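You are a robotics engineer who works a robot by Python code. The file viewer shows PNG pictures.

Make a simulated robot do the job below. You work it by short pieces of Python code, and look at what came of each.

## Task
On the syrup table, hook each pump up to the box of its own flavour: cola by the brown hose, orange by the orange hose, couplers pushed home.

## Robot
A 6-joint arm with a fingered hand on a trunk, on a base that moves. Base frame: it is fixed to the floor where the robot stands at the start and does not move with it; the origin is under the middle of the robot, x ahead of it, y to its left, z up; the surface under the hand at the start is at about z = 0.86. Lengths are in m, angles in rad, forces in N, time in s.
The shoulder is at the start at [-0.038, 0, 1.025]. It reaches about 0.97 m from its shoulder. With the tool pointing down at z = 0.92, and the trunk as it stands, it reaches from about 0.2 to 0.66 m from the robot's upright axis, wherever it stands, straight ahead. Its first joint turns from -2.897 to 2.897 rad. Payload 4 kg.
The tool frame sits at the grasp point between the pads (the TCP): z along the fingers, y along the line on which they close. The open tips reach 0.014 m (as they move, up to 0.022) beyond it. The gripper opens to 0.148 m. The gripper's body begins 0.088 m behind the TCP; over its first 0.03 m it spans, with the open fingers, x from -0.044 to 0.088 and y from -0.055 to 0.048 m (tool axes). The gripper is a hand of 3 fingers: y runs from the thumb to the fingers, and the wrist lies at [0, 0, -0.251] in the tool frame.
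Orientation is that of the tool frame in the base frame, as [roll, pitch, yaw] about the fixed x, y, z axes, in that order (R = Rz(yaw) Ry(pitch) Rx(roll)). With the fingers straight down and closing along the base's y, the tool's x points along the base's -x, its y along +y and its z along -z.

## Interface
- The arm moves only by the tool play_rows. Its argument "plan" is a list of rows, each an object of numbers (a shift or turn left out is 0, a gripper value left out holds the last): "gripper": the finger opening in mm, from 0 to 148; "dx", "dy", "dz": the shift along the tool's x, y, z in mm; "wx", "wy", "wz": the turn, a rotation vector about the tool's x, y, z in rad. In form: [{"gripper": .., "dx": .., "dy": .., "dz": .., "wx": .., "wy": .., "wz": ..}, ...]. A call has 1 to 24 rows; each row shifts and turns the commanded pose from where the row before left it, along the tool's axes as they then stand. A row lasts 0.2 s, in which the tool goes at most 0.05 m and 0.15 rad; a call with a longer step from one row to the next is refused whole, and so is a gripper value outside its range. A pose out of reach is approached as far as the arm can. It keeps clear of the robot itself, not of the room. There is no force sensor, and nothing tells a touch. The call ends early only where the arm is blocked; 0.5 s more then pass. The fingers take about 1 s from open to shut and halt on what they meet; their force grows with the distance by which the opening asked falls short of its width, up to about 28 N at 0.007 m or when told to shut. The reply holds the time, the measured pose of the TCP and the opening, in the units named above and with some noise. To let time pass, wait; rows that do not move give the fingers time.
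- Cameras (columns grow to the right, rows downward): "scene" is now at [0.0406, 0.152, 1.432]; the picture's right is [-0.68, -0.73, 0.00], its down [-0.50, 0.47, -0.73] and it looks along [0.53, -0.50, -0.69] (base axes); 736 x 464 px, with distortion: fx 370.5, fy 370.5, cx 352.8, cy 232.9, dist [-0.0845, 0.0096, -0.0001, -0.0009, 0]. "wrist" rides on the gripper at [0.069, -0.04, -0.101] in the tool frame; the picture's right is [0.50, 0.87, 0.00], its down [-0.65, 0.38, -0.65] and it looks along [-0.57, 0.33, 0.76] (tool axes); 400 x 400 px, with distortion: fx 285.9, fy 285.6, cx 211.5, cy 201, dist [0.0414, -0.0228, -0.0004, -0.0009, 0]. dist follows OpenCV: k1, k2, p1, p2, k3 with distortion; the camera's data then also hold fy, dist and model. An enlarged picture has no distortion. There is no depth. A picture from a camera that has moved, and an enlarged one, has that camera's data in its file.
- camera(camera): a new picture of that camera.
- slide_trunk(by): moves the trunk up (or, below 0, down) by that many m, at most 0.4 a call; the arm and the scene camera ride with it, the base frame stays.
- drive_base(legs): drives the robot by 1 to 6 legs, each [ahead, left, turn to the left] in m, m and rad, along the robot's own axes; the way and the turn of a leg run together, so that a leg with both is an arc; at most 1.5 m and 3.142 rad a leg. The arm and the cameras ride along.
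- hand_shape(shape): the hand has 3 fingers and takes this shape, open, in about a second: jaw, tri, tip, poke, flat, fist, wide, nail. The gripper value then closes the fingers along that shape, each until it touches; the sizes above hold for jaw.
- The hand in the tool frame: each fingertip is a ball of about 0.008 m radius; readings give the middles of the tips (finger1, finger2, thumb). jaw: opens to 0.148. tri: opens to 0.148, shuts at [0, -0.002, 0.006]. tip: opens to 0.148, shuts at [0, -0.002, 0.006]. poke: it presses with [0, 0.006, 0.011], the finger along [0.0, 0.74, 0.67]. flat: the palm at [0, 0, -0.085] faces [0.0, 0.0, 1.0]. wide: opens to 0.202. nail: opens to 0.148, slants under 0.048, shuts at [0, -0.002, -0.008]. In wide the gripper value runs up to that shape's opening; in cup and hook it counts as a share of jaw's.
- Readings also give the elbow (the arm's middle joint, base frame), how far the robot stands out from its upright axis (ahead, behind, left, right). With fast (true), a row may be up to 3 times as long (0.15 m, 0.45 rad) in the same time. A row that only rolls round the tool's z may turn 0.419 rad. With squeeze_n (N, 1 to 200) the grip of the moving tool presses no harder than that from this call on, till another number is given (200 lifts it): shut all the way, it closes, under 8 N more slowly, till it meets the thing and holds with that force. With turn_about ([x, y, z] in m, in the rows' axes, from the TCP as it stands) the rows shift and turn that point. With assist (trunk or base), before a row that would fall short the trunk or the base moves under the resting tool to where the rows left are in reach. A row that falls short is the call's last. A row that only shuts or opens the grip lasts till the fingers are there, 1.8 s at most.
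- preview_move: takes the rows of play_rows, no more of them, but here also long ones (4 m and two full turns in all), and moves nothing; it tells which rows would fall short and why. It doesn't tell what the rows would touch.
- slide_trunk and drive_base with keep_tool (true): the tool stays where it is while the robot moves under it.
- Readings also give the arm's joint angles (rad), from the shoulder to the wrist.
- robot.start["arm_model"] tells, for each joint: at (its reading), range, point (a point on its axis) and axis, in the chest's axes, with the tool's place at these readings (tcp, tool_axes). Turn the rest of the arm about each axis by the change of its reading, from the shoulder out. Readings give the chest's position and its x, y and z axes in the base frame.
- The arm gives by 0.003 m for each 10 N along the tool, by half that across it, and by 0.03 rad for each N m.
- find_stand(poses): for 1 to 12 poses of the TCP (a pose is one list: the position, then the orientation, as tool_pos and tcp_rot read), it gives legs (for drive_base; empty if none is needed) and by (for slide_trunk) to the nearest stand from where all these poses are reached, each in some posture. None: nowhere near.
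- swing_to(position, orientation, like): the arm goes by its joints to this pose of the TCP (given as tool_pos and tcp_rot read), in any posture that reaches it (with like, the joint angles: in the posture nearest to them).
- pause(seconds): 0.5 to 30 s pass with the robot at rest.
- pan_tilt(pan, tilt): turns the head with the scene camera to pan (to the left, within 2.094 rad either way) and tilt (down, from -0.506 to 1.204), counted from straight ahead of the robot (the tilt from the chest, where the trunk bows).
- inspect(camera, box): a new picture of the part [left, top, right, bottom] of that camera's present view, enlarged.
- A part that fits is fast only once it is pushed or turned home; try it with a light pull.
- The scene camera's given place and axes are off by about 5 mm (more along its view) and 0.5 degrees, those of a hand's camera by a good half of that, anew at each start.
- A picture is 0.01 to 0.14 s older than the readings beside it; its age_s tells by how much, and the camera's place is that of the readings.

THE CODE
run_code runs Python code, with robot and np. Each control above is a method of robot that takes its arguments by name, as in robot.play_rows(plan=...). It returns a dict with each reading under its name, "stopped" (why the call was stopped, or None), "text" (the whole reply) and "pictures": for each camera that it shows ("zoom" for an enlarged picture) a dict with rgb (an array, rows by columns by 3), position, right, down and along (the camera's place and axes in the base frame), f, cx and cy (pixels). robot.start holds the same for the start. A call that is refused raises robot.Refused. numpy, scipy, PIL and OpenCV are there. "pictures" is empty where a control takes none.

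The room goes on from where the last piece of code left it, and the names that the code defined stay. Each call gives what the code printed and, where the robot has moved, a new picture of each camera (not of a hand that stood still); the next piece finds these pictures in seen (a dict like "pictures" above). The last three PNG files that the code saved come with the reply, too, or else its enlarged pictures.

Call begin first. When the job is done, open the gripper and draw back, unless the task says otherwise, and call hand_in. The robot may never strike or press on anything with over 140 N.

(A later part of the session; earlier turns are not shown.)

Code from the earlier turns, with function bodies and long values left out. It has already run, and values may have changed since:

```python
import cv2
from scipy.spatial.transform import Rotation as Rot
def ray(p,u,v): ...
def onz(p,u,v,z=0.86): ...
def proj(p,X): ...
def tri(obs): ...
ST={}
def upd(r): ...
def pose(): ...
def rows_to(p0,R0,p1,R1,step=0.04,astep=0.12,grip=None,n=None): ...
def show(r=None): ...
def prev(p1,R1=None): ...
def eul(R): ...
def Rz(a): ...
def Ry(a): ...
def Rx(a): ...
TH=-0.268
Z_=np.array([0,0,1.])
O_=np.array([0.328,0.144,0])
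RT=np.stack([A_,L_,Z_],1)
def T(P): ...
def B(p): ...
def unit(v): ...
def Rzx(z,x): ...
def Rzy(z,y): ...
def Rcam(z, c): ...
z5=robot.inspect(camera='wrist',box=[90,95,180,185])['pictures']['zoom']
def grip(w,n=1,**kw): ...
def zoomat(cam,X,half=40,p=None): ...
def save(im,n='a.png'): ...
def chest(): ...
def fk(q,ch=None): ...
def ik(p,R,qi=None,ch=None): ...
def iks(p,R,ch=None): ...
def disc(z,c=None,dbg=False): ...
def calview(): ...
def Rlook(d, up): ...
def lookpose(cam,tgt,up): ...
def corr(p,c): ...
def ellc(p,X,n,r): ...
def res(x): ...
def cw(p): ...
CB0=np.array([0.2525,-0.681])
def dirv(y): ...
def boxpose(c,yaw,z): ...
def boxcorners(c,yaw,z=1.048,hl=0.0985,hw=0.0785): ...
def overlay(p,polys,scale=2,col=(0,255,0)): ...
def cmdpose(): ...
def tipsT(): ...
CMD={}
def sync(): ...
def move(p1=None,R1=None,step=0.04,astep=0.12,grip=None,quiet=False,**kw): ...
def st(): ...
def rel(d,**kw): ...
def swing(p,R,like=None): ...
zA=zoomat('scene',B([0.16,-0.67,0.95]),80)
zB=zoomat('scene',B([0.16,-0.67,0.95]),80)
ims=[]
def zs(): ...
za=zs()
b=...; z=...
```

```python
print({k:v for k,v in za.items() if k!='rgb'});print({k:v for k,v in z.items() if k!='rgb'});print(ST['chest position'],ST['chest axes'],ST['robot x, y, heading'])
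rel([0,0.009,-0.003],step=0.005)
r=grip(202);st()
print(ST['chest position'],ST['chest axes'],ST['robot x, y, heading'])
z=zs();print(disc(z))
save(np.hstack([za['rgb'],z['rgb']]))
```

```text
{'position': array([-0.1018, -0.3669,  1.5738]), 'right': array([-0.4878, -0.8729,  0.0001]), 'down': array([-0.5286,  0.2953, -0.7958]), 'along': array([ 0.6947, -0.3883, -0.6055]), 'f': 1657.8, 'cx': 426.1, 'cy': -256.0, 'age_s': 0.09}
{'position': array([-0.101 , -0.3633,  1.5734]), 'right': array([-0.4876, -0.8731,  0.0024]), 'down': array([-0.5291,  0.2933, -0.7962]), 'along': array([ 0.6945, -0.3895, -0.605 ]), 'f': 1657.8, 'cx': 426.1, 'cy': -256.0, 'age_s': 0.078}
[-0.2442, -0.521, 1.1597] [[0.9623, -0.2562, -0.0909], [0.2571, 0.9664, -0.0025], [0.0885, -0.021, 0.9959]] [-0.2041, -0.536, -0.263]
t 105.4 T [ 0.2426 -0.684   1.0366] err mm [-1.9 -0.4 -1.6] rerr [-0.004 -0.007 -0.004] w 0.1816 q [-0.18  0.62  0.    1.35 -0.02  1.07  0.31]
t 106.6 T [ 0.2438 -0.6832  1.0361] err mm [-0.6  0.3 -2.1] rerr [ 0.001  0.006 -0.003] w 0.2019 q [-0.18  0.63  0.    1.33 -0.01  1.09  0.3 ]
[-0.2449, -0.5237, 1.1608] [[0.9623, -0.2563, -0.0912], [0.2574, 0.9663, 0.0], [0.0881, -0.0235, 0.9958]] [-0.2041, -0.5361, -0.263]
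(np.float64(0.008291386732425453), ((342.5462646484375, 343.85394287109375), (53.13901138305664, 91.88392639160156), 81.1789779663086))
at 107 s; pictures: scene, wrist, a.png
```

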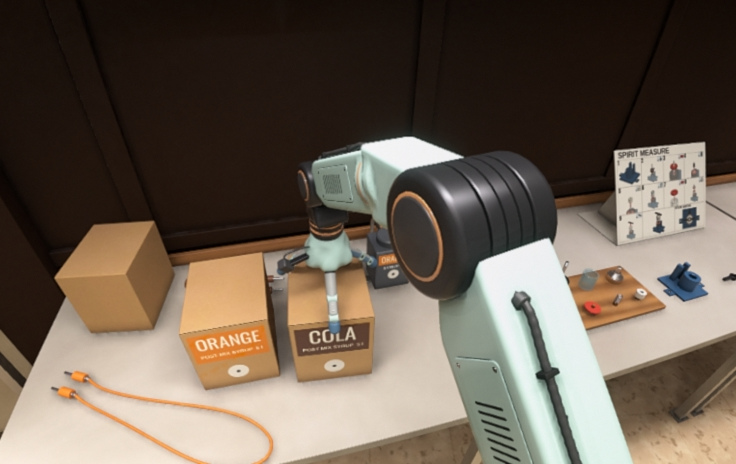

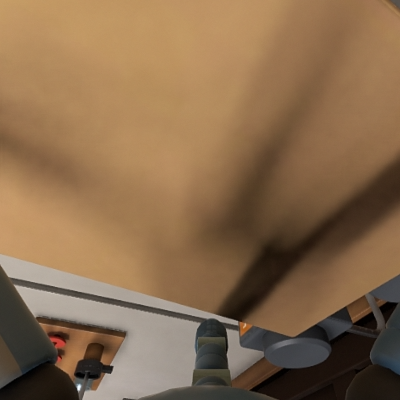

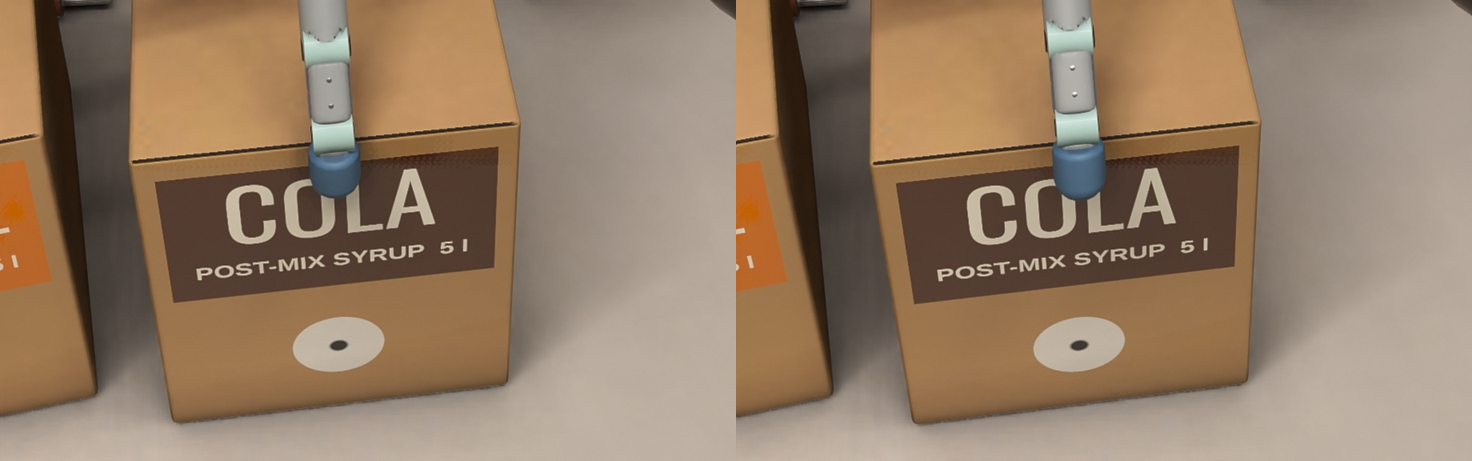

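```python
rel([0.0,0.0,-0.008])
r=grip(0);st();print(ST['fingertips'])
rel([0,0,0.007],step=0.004);print(ST['fingertips'],tipsT()[:,2])
for i in range(4):
    rel([0,-0.008,0],step=0.003);print(ST['fingertips'],tipsT()[:,2])
    z=zs();b=disc(z);print(b[1] if b else None)
    if abs((RT.T@(pose()[0]-CMD['p']))[1])>0.014 or tipsT()[:,2].max()>1.047: break
save(np.hstack([za['rgb'],z['rgb']]))
```

```text
t 107.2 T [ 0.2443 -0.6831  1.0298] err mm [-0.1  0.5 -0.4] rerr [ 0.002  0.007 -0.004] w 0.2019 q [-0.18  0.64  0.    1.34 -0.01  1.07  0.3 ]
t 108.5 T [ 0.2439 -0.684   1.0313] err mm [-0.5 -0.5  1.1] rerr [ 0.004  0.005 -0.004] w 0.189 q [-0.18  0.64  0.    1.34 -0.01  1.07  0.3 ]
[[0.0928, 0.0526, -0.0099], [-0.0831, 0.0475, -0.0043], [-0.0002, -0.0964, -0.0056]]
t 109.4 T [ 0.2413 -0.6838  1.0325] err mm [-3.2 -0.3 -4.7] rerr [ 0.009  0.004 -0.004] w 0.186 q [-0.18  0.63  0.    1.35 -0.    1.07  0.3 ]
[[0.092, 0.0511, -0.0094], [-0.0831, 0.0475, -0.0043], [0.0, -0.0954, -0.0038]] [1.0434 1.0356 1.0361]
t 110.2 T [ 0.2405 -0.6842  1.0325] err mm [-4.   7.3 -4.7] rerr [ 0.007 -0.001 -0.009] w 0.1853 q [-0.17  0.63  0.    1.35 -0.    1.06  0.3 ]
[[0.0941, 0.0515, -0.0098], [-0.0809, 0.0485, -0.0031], [0.0, -0.0954, -0.0038]] [1.0439 1.0349 1.0357]
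((346.052490234375, 342.056640625), (54.968650817871094, 93.3788070678711), 81.06016540527344)
t 111.3 T [ 0.2407 -0.6903  1.0318] err mm [-3.8  9.3 -5.4] rerr [-0.002 -0.001 -0.008] w 0.185 q [-0.17  0.62  0.    1.36 -0.01  1.06  0.3 ]
[[0.097, 0.0488, -0.0116], [-0.0774, 0.047, -0.001], [0.0, -0.0954, -0.0038]] [1.0442 1.0328 1.0349]
((356.55615234375, 340.1202392578125), (54.70241165161133, 93.3056411743164), 79.62662506103516)
t 112.2 T [ 0.2409 -0.6982  1.0343] err mm [-3.5  9.3 -2.9] rerr [-0.005 -0.006  0.006] w 0.1728 q [-0.15  0.62  0.    1.37 -0.01  1.05  0.27]
[[0.0983, 0.0488, -0.0108], [-0.0754, 0.0464, 0.0003], [0.0002, -0.0942, -0.0032]] [1.0459 1.0344 1.0363]
((375.2129211425781, 334.9124755859375), (51.86017608642578, 90.11904907226562), 77.39092254638672)
t 113.1 T [ 0.2425 -0.7059  1.0355] err mm [-2.   9.7 -1.7] rerr [-0.003 -0.008  0.01 ] w 0.1727 q [-0.14  0.61  0.    1.38 -0.01  1.05  0.25]
[[0.0995, 0.047, -0.0121], [-0.0728, 0.0447, 0.0008], [0.0002, -0.0942, -0.0032]] [1.0487 1.0351 1.0373]
((390.542724609375, 330.1545104980469), (52.919193267822266, 91.22701263427734), 76.01900482177734)
at 113 s; pictures: scene, wrist, a.png
```

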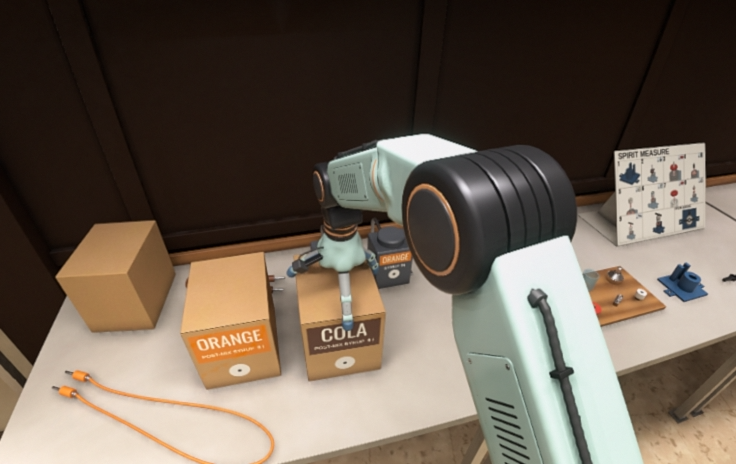

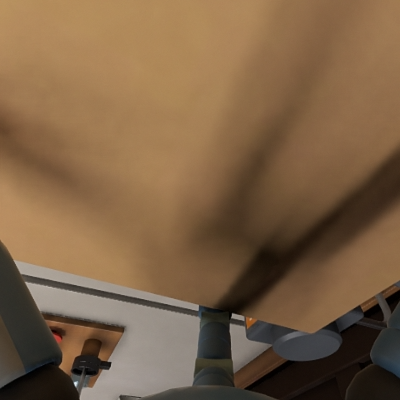

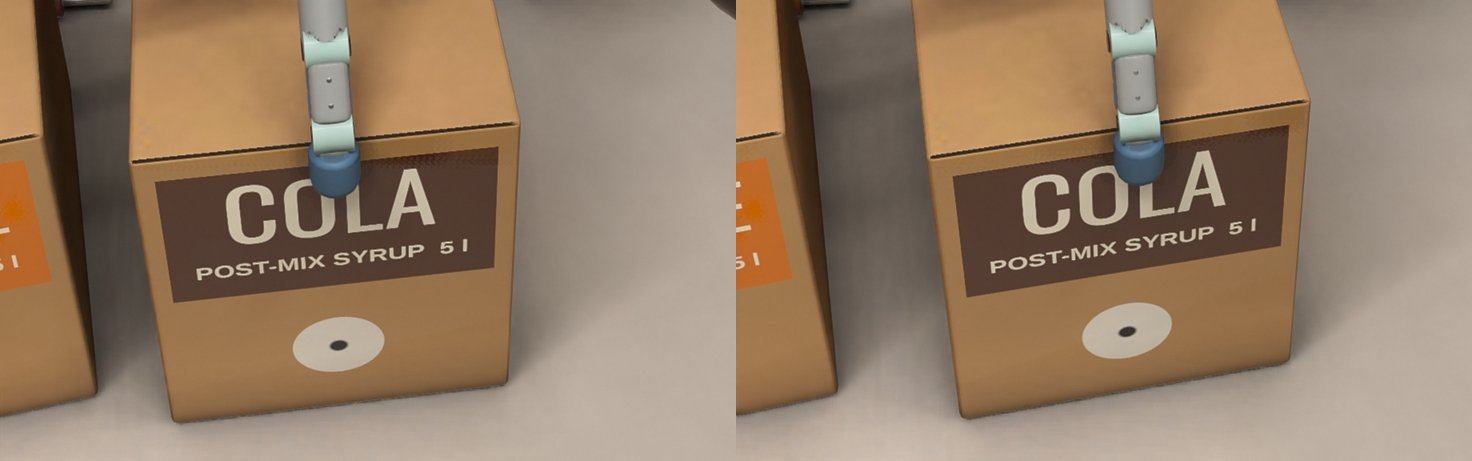

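```python
rel([0,0.008,-0.002],step=0.004)
grip(202)
rel([0,0,0.1])
upd(robot.hand_shape(shape='jaw'))
def wristpic(): return cw(robot.camera(camera='wrist')['pictures']['wrist'])
def ortho(p,z,a0,a1,l0,l1,res=0.001):
    aa=np.arange(a1,a0,-res);ll=np.arange(l1,l0,-res)
    G=np.stack(np.meshgrid(aa,ll,indexing='ij'),-1).reshape(-1,2)
    P=O_+np.c_[G,np.full(len(G),z)]@RT.T
    X=P-p['position'];c=np.stack([X@p['right'],X@p['down'],X@p['along']],1)
    x=c[:,0]/c[:,2];y=c[:,1]/c[:,2];d=p.get('dist',np.zeros(5));r2=x*x+y*y
    k=1+d[0]*r2+d[1]*r2*r2
    u=p['f']*(x*k+2*d[2]*x*y+d[3]*(r2+2*x*x))+p['cx'];v=p.get('fy',p['f'])*(y*k+d[2]*(r2+2*y*y)+2*d[3]*x*y)+p['cy']
    u[(c[:,2]<0.02)|(r2>1.6)]=-10
    return cv2.remap(p['rgb'],u.reshape(len(aa),-1).astype(np.float32),v.reshape(len(aa),-1).astype(np.float32),cv2.INTER_CUBIC)
def orthog(p,z,a0,a1,l0,l1,res=0.0005,g=0.02):
    im=ortho(p,z,a0,a1,l0,l1,res).copy()
    for a in np.arange(np.ceil(a0/g)*g,a1,g):
        y=int(round((a1-a)/res));cv2.putText(im,'%.2f'%a,(2,y+4),0,0.4,(255,255,0),1)
        for l in np.arange(np.ceil(l0/g)*g,l1,g):
            x=int(round((l1-l)/res));cv2.drawMarker(im,(x,y),(0,255,0),cv2.MARKER_CROSS,5,1)
    for l in np.arange(np.ceil(l0/g)*g,l1,g):
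        x=int(round((l1-l)/res));cv2.putText(im,'%.2f'%-l,(x-14,12),0,0.4,(255,255,0),1)
    return im
def fitbox(p,c,yaw,rng=(0.03,0.2)):
    res=0.001;a0,a1,l0,l1=c[0]-0.18,c[0]+0.18,c[1]-0.18,c[1]+0.18
    im=cv2.GaussianBlur(ortho(p,1.048,a0,a1,l0,l1,res).astype(np.float32),(0,0),0.8)
    br=im[...,0]-0.8*im[...,2]+0.2*im[...,1]
    from scipy.ndimage import map_coordinates as mc
    s=np.linspace(-0.9,0.9,25)
    Pb=np.vstack([np.c_[s*0+.0985,s*.0785],np.c_[s*0-.0985,s*.0785],np.c_[s*.0985,s*0+.0785],np.c_[s*.0985,s*0-.0785]])
    Nb=np.repeat([[1,0],[-1,0],[0,1],[0,-1]],25,0)
    def sc(x,e=0.002):
        R=Rz(x[2])[:2,:2];f=lambda Q:mc(br,[(a1-Q[:,0])/res,(l1-Q[:,1])/res],order=1)
        return -np.mean(np.clip(f((Pb-e*Nb)@R.T+x[:2])-f((Pb+e*Nb)@R.T+x[:2]),-10,30))
    best=min(((sc(np.array([c[0]+i,c[1]+j,yaw+k]),0.004),c[0]+i,c[1]+j,yaw+k) for i in np.arange(-rng[0],rng[0],0.004) for j in np.arange(-rng[0],rng[0],0.004) for k in np.arange(-rng[1],rng[1],0.04)))
    from scipy.optimize import minimize
    x0=np.array(best[1:]);o=minimize(sc,x0,method='Nelder-Mead',options=dict(initial_simplex=[x0,x0+[.002,0,0],x0+[0,.002,0],x0+[0,0,.02]],xatol=1e-4))
    return o.x[:2],o.x[2],o.fun
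Rpr=Rzy([0,-np.sin(.436),-np.cos(.436)],[0,1,0])
p,R=lookpose([0.2,-0.75,1.32],[0.27,-0.70,1.048],[-0.8,-0.6,0]);print(T(p),RT.T@R[:,2],ik(p,R))
move(p,R)
w=wristpic();CB,CY,f=fitbox(w,CB0+[0,-0.015],-0.05);print(CB,CY,f)
save(overlay(w,[boxcorners(CB,CY)]),'a.png')
```

```text
t 114.0 T [ 0.242  -0.7038  1.0344] err mm [-2.4  3.7 -0.8] rerr [ 0.002 -0.008  0.01 ] w 0.1726 q [-0.14  0.61  0.    1.37 -0.01  1.05  0.25]
t 116.6 T [ 0.2445 -0.7096  1.1336] err mm [ 0.1 -2.  -1.6] rerr [-0.     0.007 -0.004] w 0.2016 q [-0.14  0.55  0.    1.19 -0.01  1.31  0.26]
[ 0.227  -0.7307  1.1957] [-0.3136 -0.2423 -0.9181] (array([-0.1904,  0.8182,  0.    ,  0.5783, -0.2148,  2.0071, -1.545 ]), np.float64(0.004123684149982366))
t 120.9 T [ 0.2279 -0.7298  1.1897] err mm [ 0.9  0.9 -6. ] rerr [-0.005 -0.034 -0.115] w 0.1478 q [-0.18  0.83  0.    0.57 -0.18  2.   -1.43]
[ 0.2531 -0.6987] -0.04728585105888833 -28.840829849243164
at 121 s; pictures: scene, wrist, a.png
```

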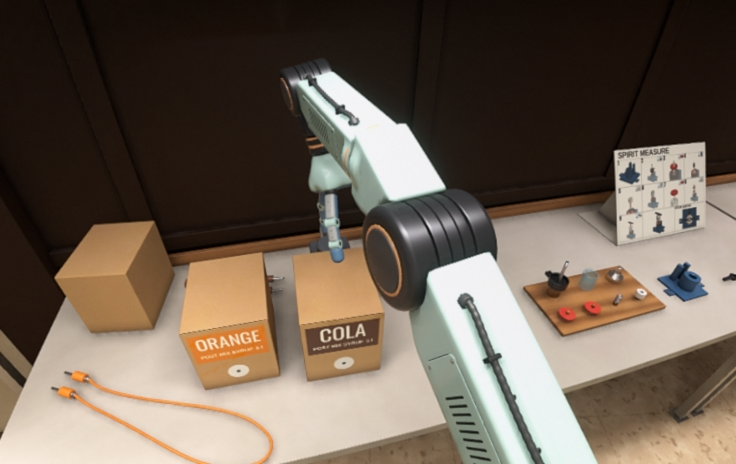

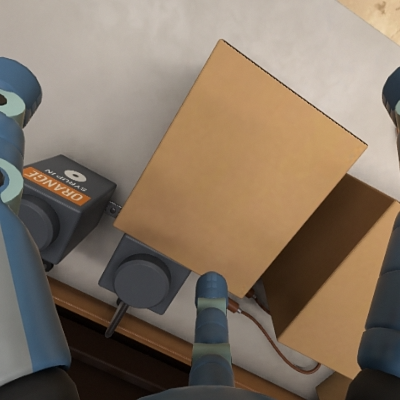

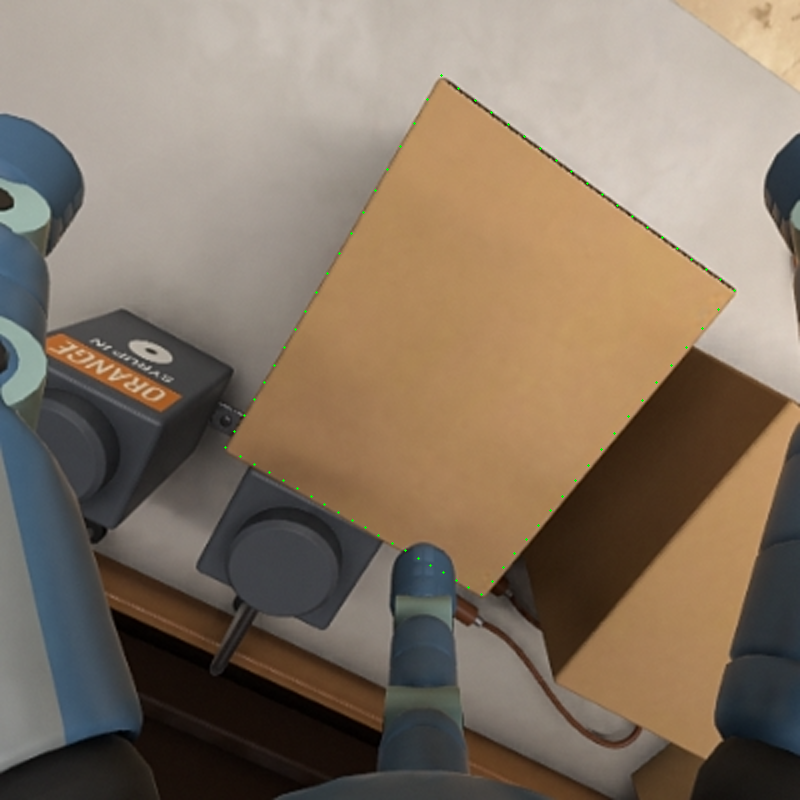

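```python
_move=move
def pathok(p1,R1,verbose=True):
    p0,R0=CMD['p'],CMD['R'];rv=Rot.from_matrix(R0.T@R1).as_rotvec()
    n=max(1,int(np.ceil(max(np.linalg.norm(p1-p0)/0.06,np.linalg.norm(rv)/0.25))));q=np.array(ST['joint angles'])
    for i in range(1,n+1):
        q,e=ik(p0+(p1-p0)*i/n,R0@Rot.from_rotvec(rv*i/n).as_matrix(),q)
        if e>1e-3:
            if verbose: print('IK fail',i,n,np.round(q,2),e)
            return False
    return True
def move(p1=None,R1=None,check=True,**kw):
    if R1 is None:R1=CMD['R']
    if p1 is None:p1=CMD['p']
    if check and not pathok(np.array(p1,float),R1): raise RuntimeError('unreachable')
    r=_move(p1,R1,**kw)
    if 'short' in r['text']: print(r['text'][:300]);sync()
    return r
def pushpose(contact,yaw,side,z=1.02,tilt=np.radians(30),w=0.100):
    # contact: point (a,l) of the midpoint between the two tip balls; side=+1: on the left face
    d=dirv(yaw);e=np.cross(Z_,d)*side
    R=Rzy(-e*np.sin(tilt)-Z_*np.cos(tilt),e)
    r=w/2+0.008
    return B(np.r_[contact,z])-R@np.array([0,r/2,0.006]),R
def facept(c,yaw,side,off=0.0,gap=0.0):
    d=dirv(yaw)[:2];e=np.array([-d[1],d[0]])*side
    return c+e*(0.0785+0.008+gap)+d*off
p,R=pushpose(facept(CB,CY,1,0.015,0.006),CY,1);print(T(p),ik(p,R))
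q,e=ik(p+[0,0,0.12],R)
swing(p+[0,0,0.12],R,like=q)
grip(100);print(ST['fingertips'])
move(p+[0,0,0.04]);print(tipsT())
save(zoomat('scene',pose()[0],80)['rgb'],'b.png')
```

```text
[ 0.2714 -0.6291  1.0397] (array([-0.4362,  0.9768,  0.    ,  0.7671, -0.4939,  1.5836, -1.0147]), np.float64(1.907085103176294e-09))
t 122.1 T [ 0.2719 -0.6299  1.1598] err mm [ 0.5 -0.8  0.1] rerr [ 0.002 -0.001 -0.   ] w 0.1478 q [-0.44  1.    0.    0.38 -0.52  1.9  -1.19]
[[0.0505, 0.0289, 0.0059], [-0.0491, 0.0294, 0.0064], [0.0001, -0.0584, 0.0055]]
t 124.7 T [ 0.2717 -0.6289  1.0794] err mm [ 0.3  0.2 -0.3] rerr [-0.001  0.001 -0.001] w 0.0986 q [-0.44  0.96  0.    0.69 -0.5   1.67 -1.06]
[[ 0.2223 -0.6044  1.0599]
 [ 0.3218 -0.6091  1.0591]
 [ 0.2691 -0.6821  1.1039]]
at 125 s; pictures: scene, wrist, b.png
```

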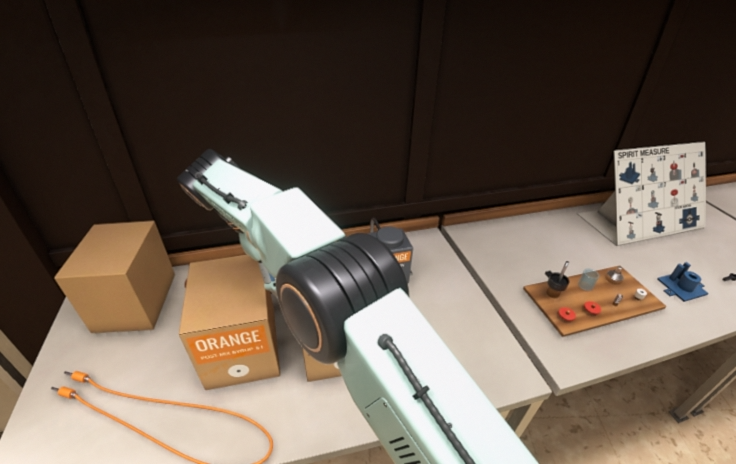

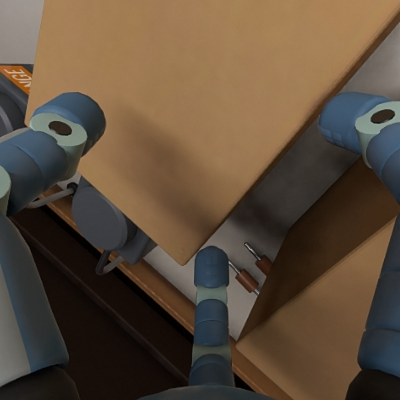

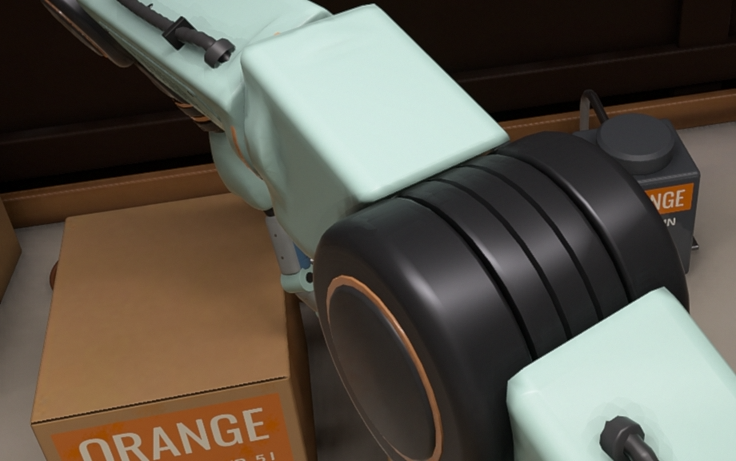

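```python
move(p,step=0.012);print(tipsT())
dv=unit([-0.18,-1,0])
for i in range(4):
    rel(dv*0.012,step=0.004);print(ST['fingertips'],tipsT()[:,2])
    if np.linalg.norm(pose()[0]-CMD['p'])>0.016: break
```

```text
t 125.9 T [ 0.2719 -0.6296  1.0397] err mm [ 0.5 -0.5  0. ] rerr [-0.001  0.001 -0.001] w 0.0986 q [-0.44  0.97  0.    0.78 -0.49  1.58 -1.01]
[[ 0.2225 -0.6051  1.0202]
 [ 0.322  -0.6097  1.0194]
 [ 0.2693 -0.6828  1.0642]]
t 127.1 T [ 0.2702 -0.6354  1.041 ] err mm [0.9 5.5 1.3] rerr [ 0.01  -0.    -0.001] w 0.1018 q [-0.42  0.94  0.    0.83 -0.49  1.55 -1.01]
[[0.05, 0.0329, 0.0056], [-0.0514, 0.0331, 0.0057], [0.0001, -0.0584, 0.0055]] [1.02   1.0198 1.0649]
t 128.4 T [ 0.2682 -0.6389  1.0415] err mm [ 1.  13.8  1.8] rerr [ 0.03  -0.001  0.001] w 0.1041 q [-0.41  0.91  0.    0.88 -0.47  1.52 -1.02]
[[0.0487, 0.0355, 0.0055], [-0.0521, 0.0358, 0.0053], [0.0001, -0.0584, 0.0055]] [1.0198 1.0199 1.0643]
t 129.7 T [ 0.2665 -0.6527  1.0385] err mm [ 1.4 11.8 -1.2] rerr [ 0.023 -0.002  0.001] w 0.1002 q [-0.4   0.89  0.    0.94 -0.48  1.48 -1.01]
[[0.0507, 0.0286, 0.0063], [-0.0505, 0.0269, 0.006], [0.0001, -0.0584, 0.0055]] [1.0192 1.0204 1.0617]
t 130.8 T [ 0.2641 -0.6644  1.0387] err mm [ 1.1 12.  -1. ] rerr [ 0.023 -0.004  0.001] w 0.1008 q [-0.38  0.86  0.    0.99 -0.48  1.45 -1.01]
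[[0.051, 0.0285, 0.006], [-0.0502, 0.0289, 0.006], [0.0001, -0.0584, 0.0055]] [1.0196 1.0197 1.0619]
at 131 s; pictures: scene, wrist
```

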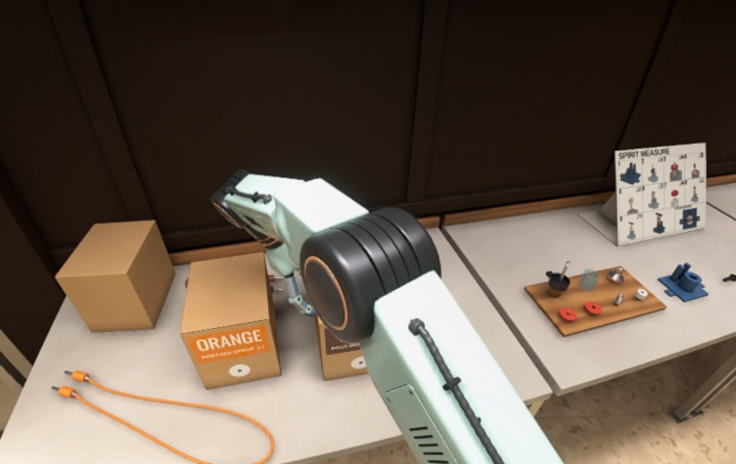

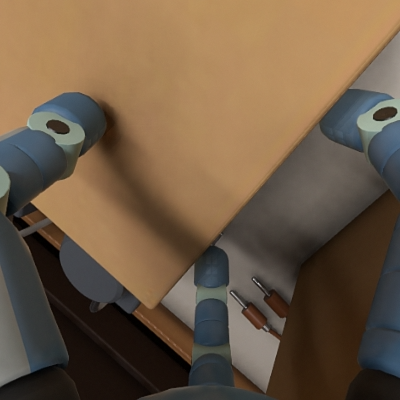

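```python
for i in range(5):
    rel(dv*0.039,step=0.006);print(ST['fingertips'],tipsT()[:,2])
    if np.linalg.norm(pose()[0]-CMD['p'])>0.017: break
save(zoomat('scene',pose()[0]-[0,0,0.07],80)['rgb'],'b.png')
```

```text
t 132.7 T [ 0.2574 -0.7046  1.0376] err mm [ 1.4 10.1 -2.1] rerr [ 0.021 -0.002 -0.001] w 0.0999 q [-0.33  0.79  0.    1.12 -0.5   1.38 -1.03]
[[0.0511, 0.0266, 0.006], [-0.0495, 0.0265, 0.0056], [0.0001, -0.0584, 0.0055]] [1.0195 1.02   1.0609]
t 134.6 T [ 0.2502 -0.7447  1.0384] err mm [ 1.1  8.4 -1.3] rerr [ 0.021 -0.002 -0.001] w 0.0984 q [-0.27  0.73  0.    1.23 -0.52  1.3  -1.05]
[[0.0503, 0.0244, 0.0058], [-0.0494, 0.0245, 0.0059], [0.0001, -0.0584, 0.0055]] [1.0215 1.0215 1.0617]
t 136.5 T [ 0.2436 -0.7815  1.0402] err mm [ 1.4 10.   0.5] rerr [ 0.024 -0.003 -0.003] w 0.0997 q [-0.21  0.69  0.    1.3  -0.52  1.25 -1.08]
[[0.0491, 0.0283, 0.0065], [-0.0503, 0.0283, 0.005], [0.0001, -0.0584, 0.0055]] [1.0208 1.0224 1.0633]
t 138.4 T [ 0.2373 -0.8216  1.0382] err mm [ 2.   8.3 -1.5] rerr [ 0.021 -0.007 -0.001] w 0.0985 q [-0.15  0.65  0.    1.38 -0.55  1.18 -1.11]
[[0.0519, 0.025, 0.006], [-0.05, 0.025, 0.0058], [0.0001, -0.0584, 0.0055]] [1.0206 1.0214 1.0615]
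t 140.2 T [ 0.232  -0.8589  1.0389] err mm [ 3.7  9.3 -0.8] rerr [ 0.022 -0.002 -0.   ] w 0.1007 q [-0.09  0.62  0.    1.43 -0.56  1.14 -1.15]
[[0.0511, 0.0284, 0.0064], [-0.0512, 0.0275, 0.0057], [0.0001, -0.0584, 0.0055]] [1.0196 1.0207 1.0622]
at 140 s; pictures: scene, wrist, b.png
```

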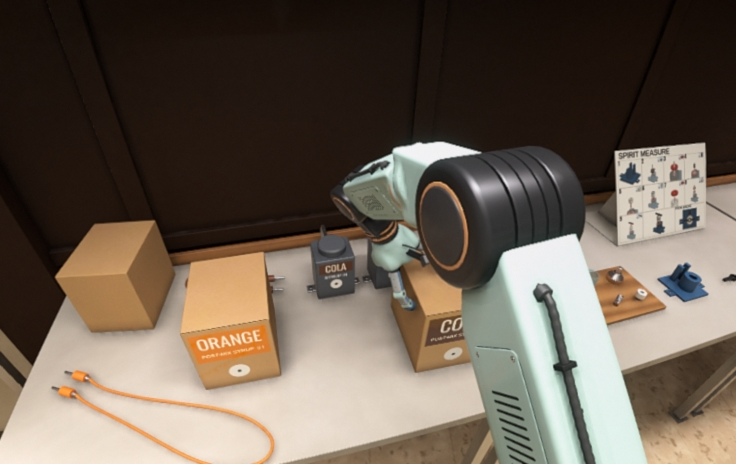

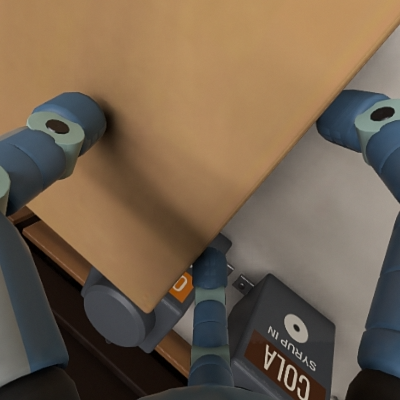

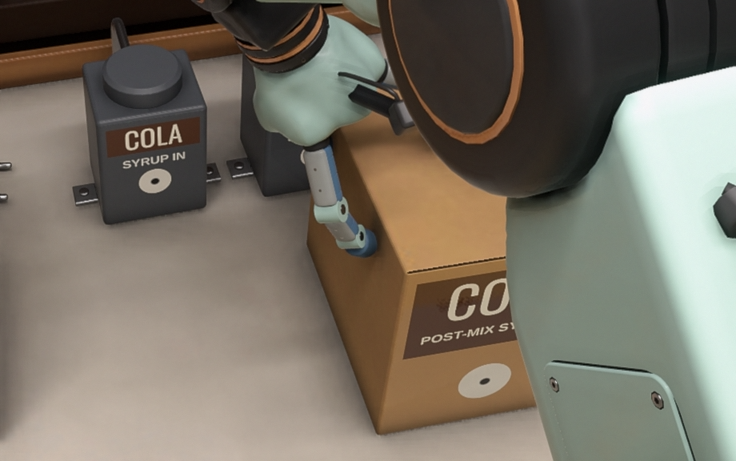

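```python
rel([0,0.025,0],step=0.01)
rel([0,0.02,0.12])
grip(148)
p,R=lookpose([0.10,-0.82,1.33],[0.24,-0.88,1.048],[-1,-0.3,0]);print(T(p),RT.T@R[:,2],ik(p,R))
move(p,R)
w=wristpic();CB,CY,f=fitbox(w,np.array([0.215,-0.925]),-0.05);print(CB,CY,f)
save(overlay(w,[boxcorners(CB,CY)]),'a.png')
p,R=lookpose([0.10,-0.70,1.25],[0.385,-0.72,0.916],[-1,0,0]);print(T(p),RT.T@R[:,2],ik(p,R))
move(p,R)
SOCK=dict(cp=B([0.385,-0.72,0.916]));calview()
rel([0,0,0.08])
x,y,h=ST['robot x, y, heading'];cur=T([x,y,0]);print(cur,h)
def driveT(a,l,hd=None):
    x,y,h=ST['robot x, y, heading'];d=Rz(-h)@(B([a,l,0])-[x,y,0])
    legs=[[float(d[0]),float(d[1]),0]]
    if hd is not None and abs(TH+hd-h)>0.02: legs.append([0,0,float(TH+hd-h)])
    r=upd(robot.drive_base(legs=legs));sync();print(r['stopped'],T([*ST['robot x, y, heading'][:2],0]),ST['robot x, y, heading'][2]-TH);return r
```

```text
t 141.3 T [ 0.2277 -0.8456  1.039 ] err mm [-0.6 -2.3 -0.7] rerr [ 0.004  0.004 -0.   ] w 0.088 q [-0.12  0.63  0.    1.43 -0.58  1.16 -1.11]
t 142.7 T [ 0.229  -0.8249  1.1586] err mm [ 0.6 -1.6 -1.1] rerr [ 0.003  0.004 -0.   ] w 0.0985 q [-0.16  0.52  0.    1.25 -0.53  1.42 -1.23]
[ 0.1511 -0.8461  1.2148] [-0.2315 -0.3905 -0.891 ] (array([-0.0806,  0.4024,  0.    ,  1.2774, -0.386 ,  1.654 , -1.1677]), np.float64(2.583789594640619e-10))
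t 144.9 T [ 0.1524 -0.8484  1.2137] err mm [ 1.3 -2.3 -1.1] rerr [0.002 0.004 0.   ] w 0.1471 q [-0.08  0.4   0.    1.27 -0.39  1.66 -1.17]
[ 0.2183 -0.9247] -0.04235522234291075 -26.722461700439453
[ 0.1789 -0.7059  1.1485] [-0.0082 -0.0587 -0.9982] (array([-0.1953,  0.3642,  0.    ,  1.4553, -0.0772,  1.2531, -0.8189]), np.float64(2.3567508319570086e-15))
t 146.1 T [ 0.1787 -0.7083  1.1481] err mm [-0.2 -2.4 -0.4] rerr [-0.002 -0.003  0.001] w 0.1471 q [-0.19  0.36  0.    1.46 -0.08  1.25 -0.82]
cp 0.005 [204.3 201.9] [ 86.  131.9]
t 147.1 T [ 0.1775 -0.708   1.2274] err mm [-1.4 -2.1 -1.1] rerr [ 0.001 -0.005  0.004] w 0.1471 q [-0.2   0.33  0.    1.27 -0.08  1.46 -0.84]
[-0.333  -0.7967  0.    ] -0.263
at 147 s; pictures: scene, wrist, a.png
```

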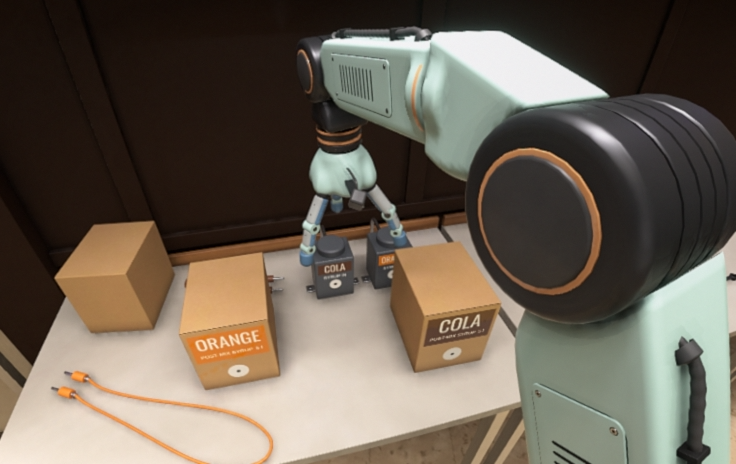

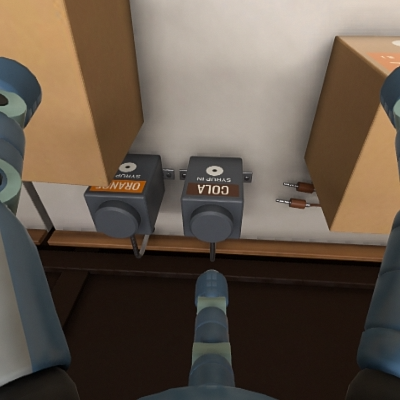

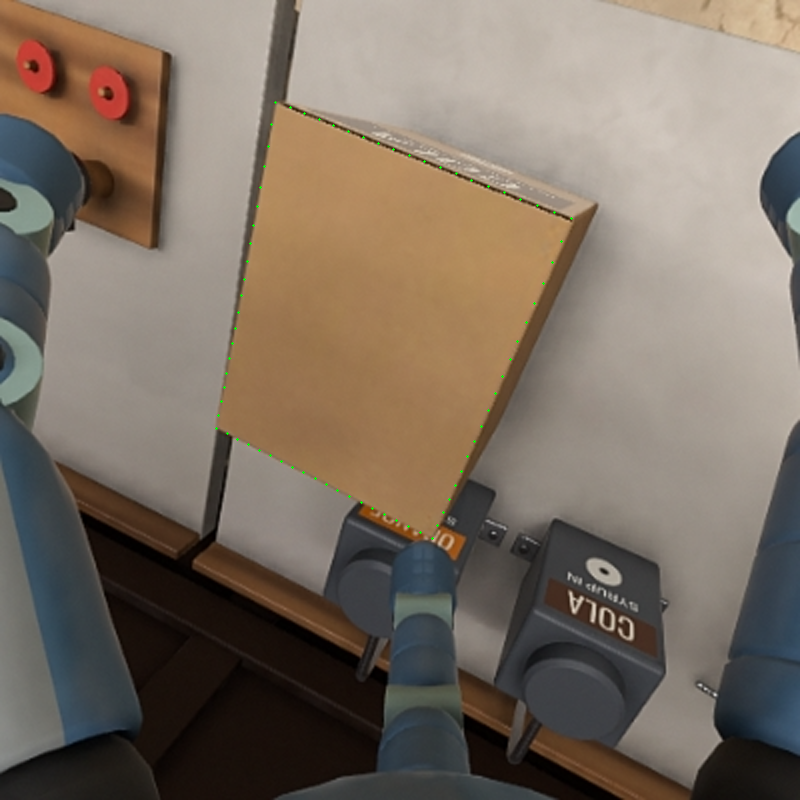

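```python
driveT(-0.185,-0.72)
r=upd(robot.pan_tilt(pan=-0.1,tilt=0.8))
# vertical grasp: thumb on the far side
Rv=Rzy([0,0,-1],[-1,0,0])
for pt in ([0.485,-0.55,0.876],[0.485,-0.55,1.10],[0.443,-0.543,0.876],[0.443,-0.543,1.1],[0.25,-0.70,0.876]):
    q,e=ik(B(pt),Rv,[0,1,0,0.8,0,1.2,2.5]);print(pt,np.round(q,2),e,[np.round(T(x),3) for x in np.array(fk(q)[2])[[3,5]]])
print(ST['stands out'])
```

```text
None [-0.1825 -0.7167  0.    ] 0.0030000000000000027
[0.485, -0.55, 0.876] [-0.14  1.07  0.    0.99  0.21  0.93  3.  ] 0.08061721712779123 [array([ 0.156, -0.668,  1.274]), array([ 0.463, -0.622,  1.117])]
[0.485, -0.55, 1.1] [-0.13  0.84  0.    0.79  0.14  1.36  3.  ] 0.09859996002637603 [array([ 0.121, -0.675,  1.351]), array([ 0.465, -0.626,  1.338])]
[0.443, -0.543, 0.876] [-0.15  0.96  0.    1.23  0.24  0.81  3.  ] 0.07746773997351221 [array([ 0.141, -0.664,  1.311]), array([ 0.424, -0.615,  1.116])]
[0.443, -0.543, 1.1] [-0.14  0.69  0.    1.07  0.17  1.24  3.  ] 0.09798908003980245 [array([ 0.09 , -0.677,  1.395]), array([ 0.429, -0.625,  1.337])]
[0.25, -0.7, 0.876] [0.01 0.59 0.   2.03 0.13 0.42 3.  ] 0.017843058864822695 [array([ 0.068, -0.718,  1.423]), array([ 0.247, -0.718,  1.125])]
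[0.605, 0.26, 0.342, 0.26]
at 150 s; pictures: scene, wrist
```

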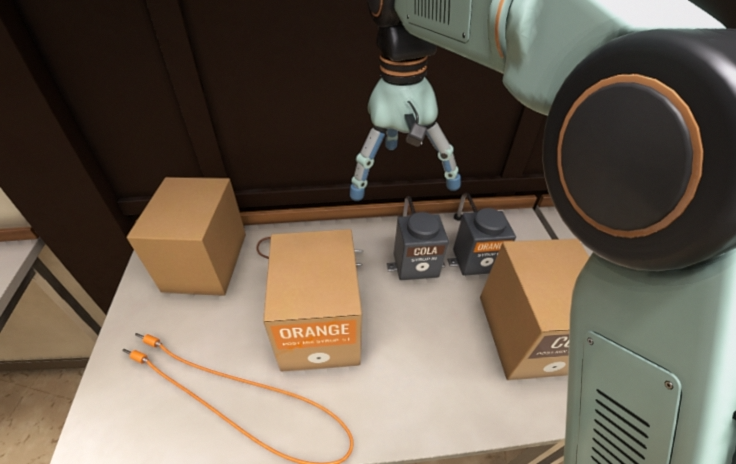

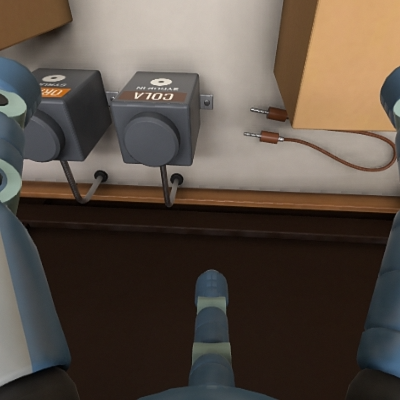

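```python
DK={'t':0,'1':-2*np.pi/3,'2':2*np.pi/3}
def Rg(z,s,k): return Rzy(z,-np.array(s,float))@Rz(DK[k])
Wb=wristpic()
Rv=Rg([0,0,-1],[1,0,0],'1')
for pt in ([0.443,-0.543,0.876],[0.443,-0.543,1.1]):
    q,e=ik(B(pt),Rv,[0,1,0,0.8,0,1.2,1.5]);print(pt,np.round(q,2),e,[np.round(T(x),3) for x in np.array(fk(q)[2])[[3,5]]])
move(B([0.35,-0.62,1.17]),Rv,grip=80)
move(B([0.44,-0.57,1.09]),Rv)
move(B([0.45,-0.55,1.0]),Rv,grip=60,step=0.02)
w=wristpic()
z=cw(zoomat('wrist',B([0.46,-0.55,0.87]),70))
save(orthog(z,0.871,0.40,0.52,-0.62,-0.48,0.0002,0.01),'a.png')
```

```text
[0.443, -0.543, 0.876] [-0.26  1.04  0.    1.02 -0.03  0.99  1.33] 1.2999552027949438e-13 [array([ 0.145, -0.628,  1.284]), array([ 0.443, -0.543,  1.127])]
[0.443, -0.543, 1.1] [-0.27  0.81  0.    0.81 -0.02  1.43  1.32] 1.0705640213513214e-10 [array([ 0.108, -0.637,  1.36 ]), array([ 0.443, -0.543,  1.351])]
t 154.3 T [ 0.3505 -0.6211  1.1708] err mm [ 0.5 -1.1  0.8] rerr [ 0.004  0.004 -0.002] w 0.0798 q [-0.17  0.41  0.    1.31 -0.01  1.33  1.23]
t 155.5 T [ 0.4406 -0.5708  1.0902] err mm [ 0.6 -0.8  0.2] rerr [0.004 0.004 0.   ] w 0.0798 q [-0.22  0.77  0.    0.91 -0.02  1.37  1.28]
t 156.8 T [ 0.4506 -0.5495  0.9992] err mm [ 0.6  0.5 -0.8] rerr [0.003 0.002 0.   ] w 0.0592 q [-0.25  0.89  0.    0.95 -0.02  1.22  1.31]
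at 157 s; pictures: scene, wrist, a.png
```

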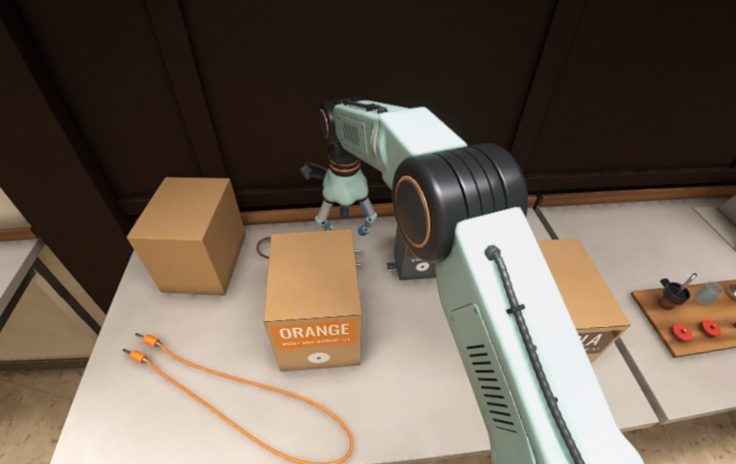

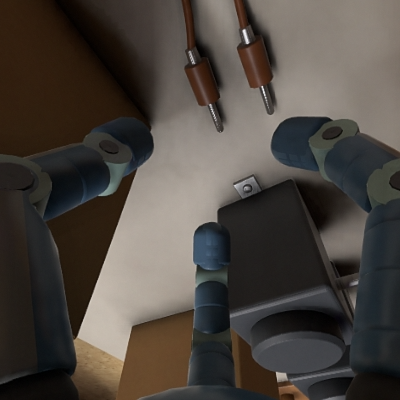

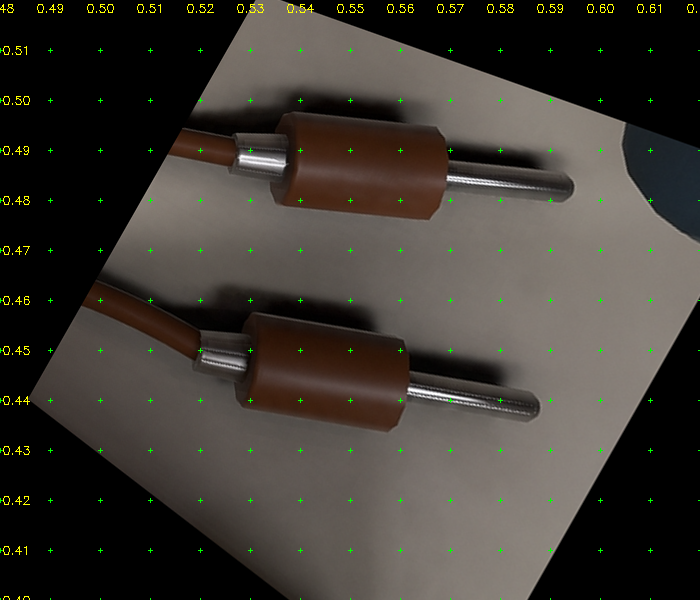

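```python
u,v=proj(z,B([0.4385,-0.586,0.871]))[0]
for o in ([(z,u,v),(cw(z5),298,272)],[(z,u,v),(Wb,251,109.3)],[(z,u,v),(cw(z5),298,272),(Wb,251,109.3)]):
    X,e=tri(o);print(T(X),e)
def settle(p,R=None,n=2,tol=0.0006):
    # trim the commanded pose till the measured one is at p
    for i in range(n):
        e=np.array(p)-pose()[0]
        if np.linalg.norm(e)<tol: break
        move(CMD['p']+e,check=False,quiet=True)
    st()
cc=np.array([0.4455,-0.544,0.871]);cd=unit([-0.15,-1,0])
sd=np.cross(Z_,cd);print(sd)
Rv=Rg([0,0,-1],sd,'1')
grip(40)
move(B(cc+sd*-0.002+[0,0,0.04]),Rv,step=0.02)
move(B(cc+sd*-0.002+[0,0,0.012]),Rv,step=0.008);print(tipsT())
z=cw(zoomat('wrist',B(cc),100))
```

```text
[ 0.4381 -0.5849  0.8725] [0.0008, 0.0008]
[ 0.4388 -0.5867  0.8707] [0.0007, 0.0007]
[ 0.4383 -0.5858  0.8721] [0.0005, 0.0016, 0.0016]
[ 0.9889 -0.1483  0.    ]
t 159.5 T [ 0.443  -0.5441  0.9104] err mm [-0.5 -0.4 -0.6] rerr [-0.002 -0.003  0.004] w 0.0407 q [-0.26  0.98  0.    1.03 -0.03  1.03  1.47]
t 160.8 T [ 0.4433 -0.5436  0.8827] err mm [-0.2  0.1 -0.3] rerr [-0.002 -0.003  0.004] w 0.0407 q [-0.26  1.02  0.    1.03 -0.03  1.    1.47]
[[ 0.4706 -0.5485  0.8763]
 [ 0.4255 -0.5655  0.8764]
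 [ 0.4325 -0.5177  0.8771]]
at 161 s; pictures: scene, wrist, 224_zoom.png
```

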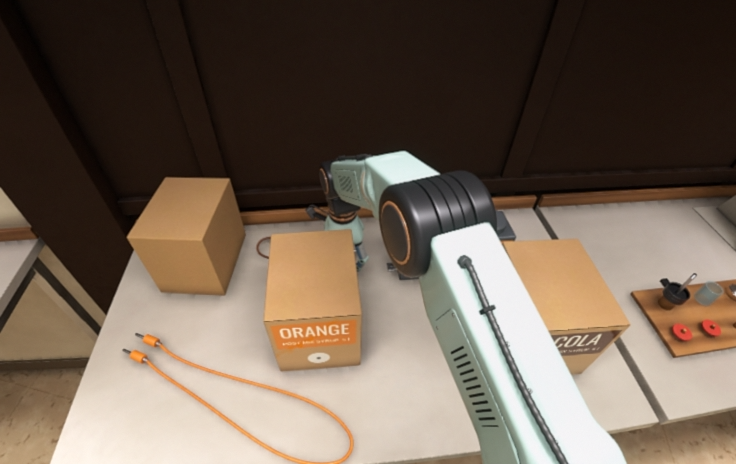

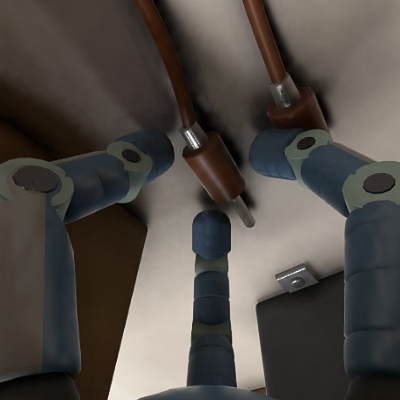

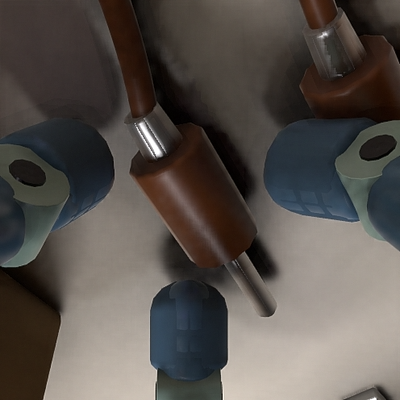

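```python
grip(35)
rel([-0.001,0,-0.0055],step=0.003);print(tipsT())
grip(0,squeeze_n=15);st();print(ST['fingertips'])
rel([0,0,0.03],step=0.006);print(ST['fingertips'])
z=cw(zoomat('wrist',pose()[0],100))
```

```text
t 162.5 T [ 0.4423 -0.5431  0.8782] err mm [-0.2  0.6  0.7] rerr [-0.002 -0.003  0.004] w 0.0354 q [-0.26  1.03  0.    1.04 -0.03  0.98  1.47]
[[ 0.4672 -0.5467  0.8729]
 [ 0.4267 -0.5639  0.8737]
 [ 0.4326 -0.5186  0.8721]]
t 163.7 T [ 0.4423 -0.5432  0.8785] err mm [-0.2  0.5  1. ] rerr [-0.002 -0.003  0.004] w 0.0208 q [-0.26  1.03  0.    1.04 -0.03  0.98  1.47]
[[0.019, 0.0105, 0.0065], [-0.012, 0.0074, 0.0062], [0.0003, -0.0204, 0.0062]]
t 165.4 T [ 0.4418 -0.5436  0.9079] err mm [-0.7  0.1  0.4] rerr [-0.001 -0.004  0.004] w 0.0198 q [-0.26  0.98  0.    1.04 -0.03  1.03  1.47]
[[0.0171, 0.0088, 0.0059], [-0.0089, 0.0032, 0.0043], [0.0004, -0.0158, 0.004]]
at 165 s; pictures: scene, wrist, 231_zoom.png
```

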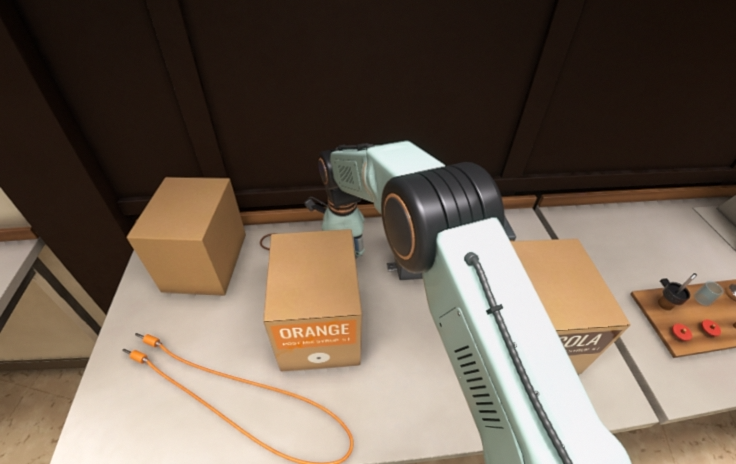

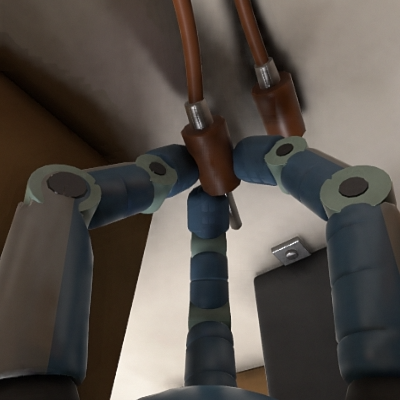

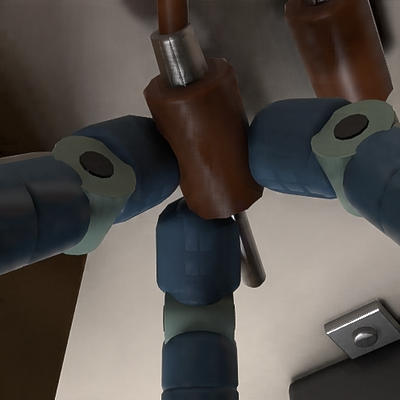

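```python
move(B([0.45,-0.57,1.0]),step=0.02)
move(B([0.44,-0.63,1.075]),step=0.02);print(ST['fingertips'])
a=zoomat('scene',B([0.42,-0.55,0.95]),100)['rgb']
move(B([0.33,-0.69,1.06]),Rz(0.9)@CMD['R'],step=0.02);print(ST['fingertips'])
save(a,'a.png')
```

```text
t 166.9 T [ 0.4493 -0.571   1.0013] err mm [-0.7 -1.   1.3] rerr [ 0.002 -0.004  0.001] w 0.0201 q [-0.22  0.87  0.    0.99 -0.02  1.19  1.43]
t 168.4 T [ 0.4401 -0.6314  1.0753] err mm [ 0.1 -1.4  0.3] rerr [ 0.002 -0.003  0.003] w 0.0197 q [-0.13  0.73  0.    1.03 -0.01  1.29  1.34]
[[0.0171, 0.0088, 0.0059], [-0.0089, 0.0032, 0.0043], [0.0004, -0.0158, 0.004]]
t 170.6 T [ 0.3299 -0.6903  1.0609] err mm [-0.1 -0.3  0.9] rerr [ 0.001 -0.006 -0.003] w 0.0197 q [-0.04  0.42  0.    1.64 -0.    1.    0.35]
[[0.0141, 0.0099, 0.0049], [-0.0083, 0.0035, 0.0043], [0.0006, -0.0143, 0.0033]]
at 171 s; pictures: scene, wrist, a.png
```

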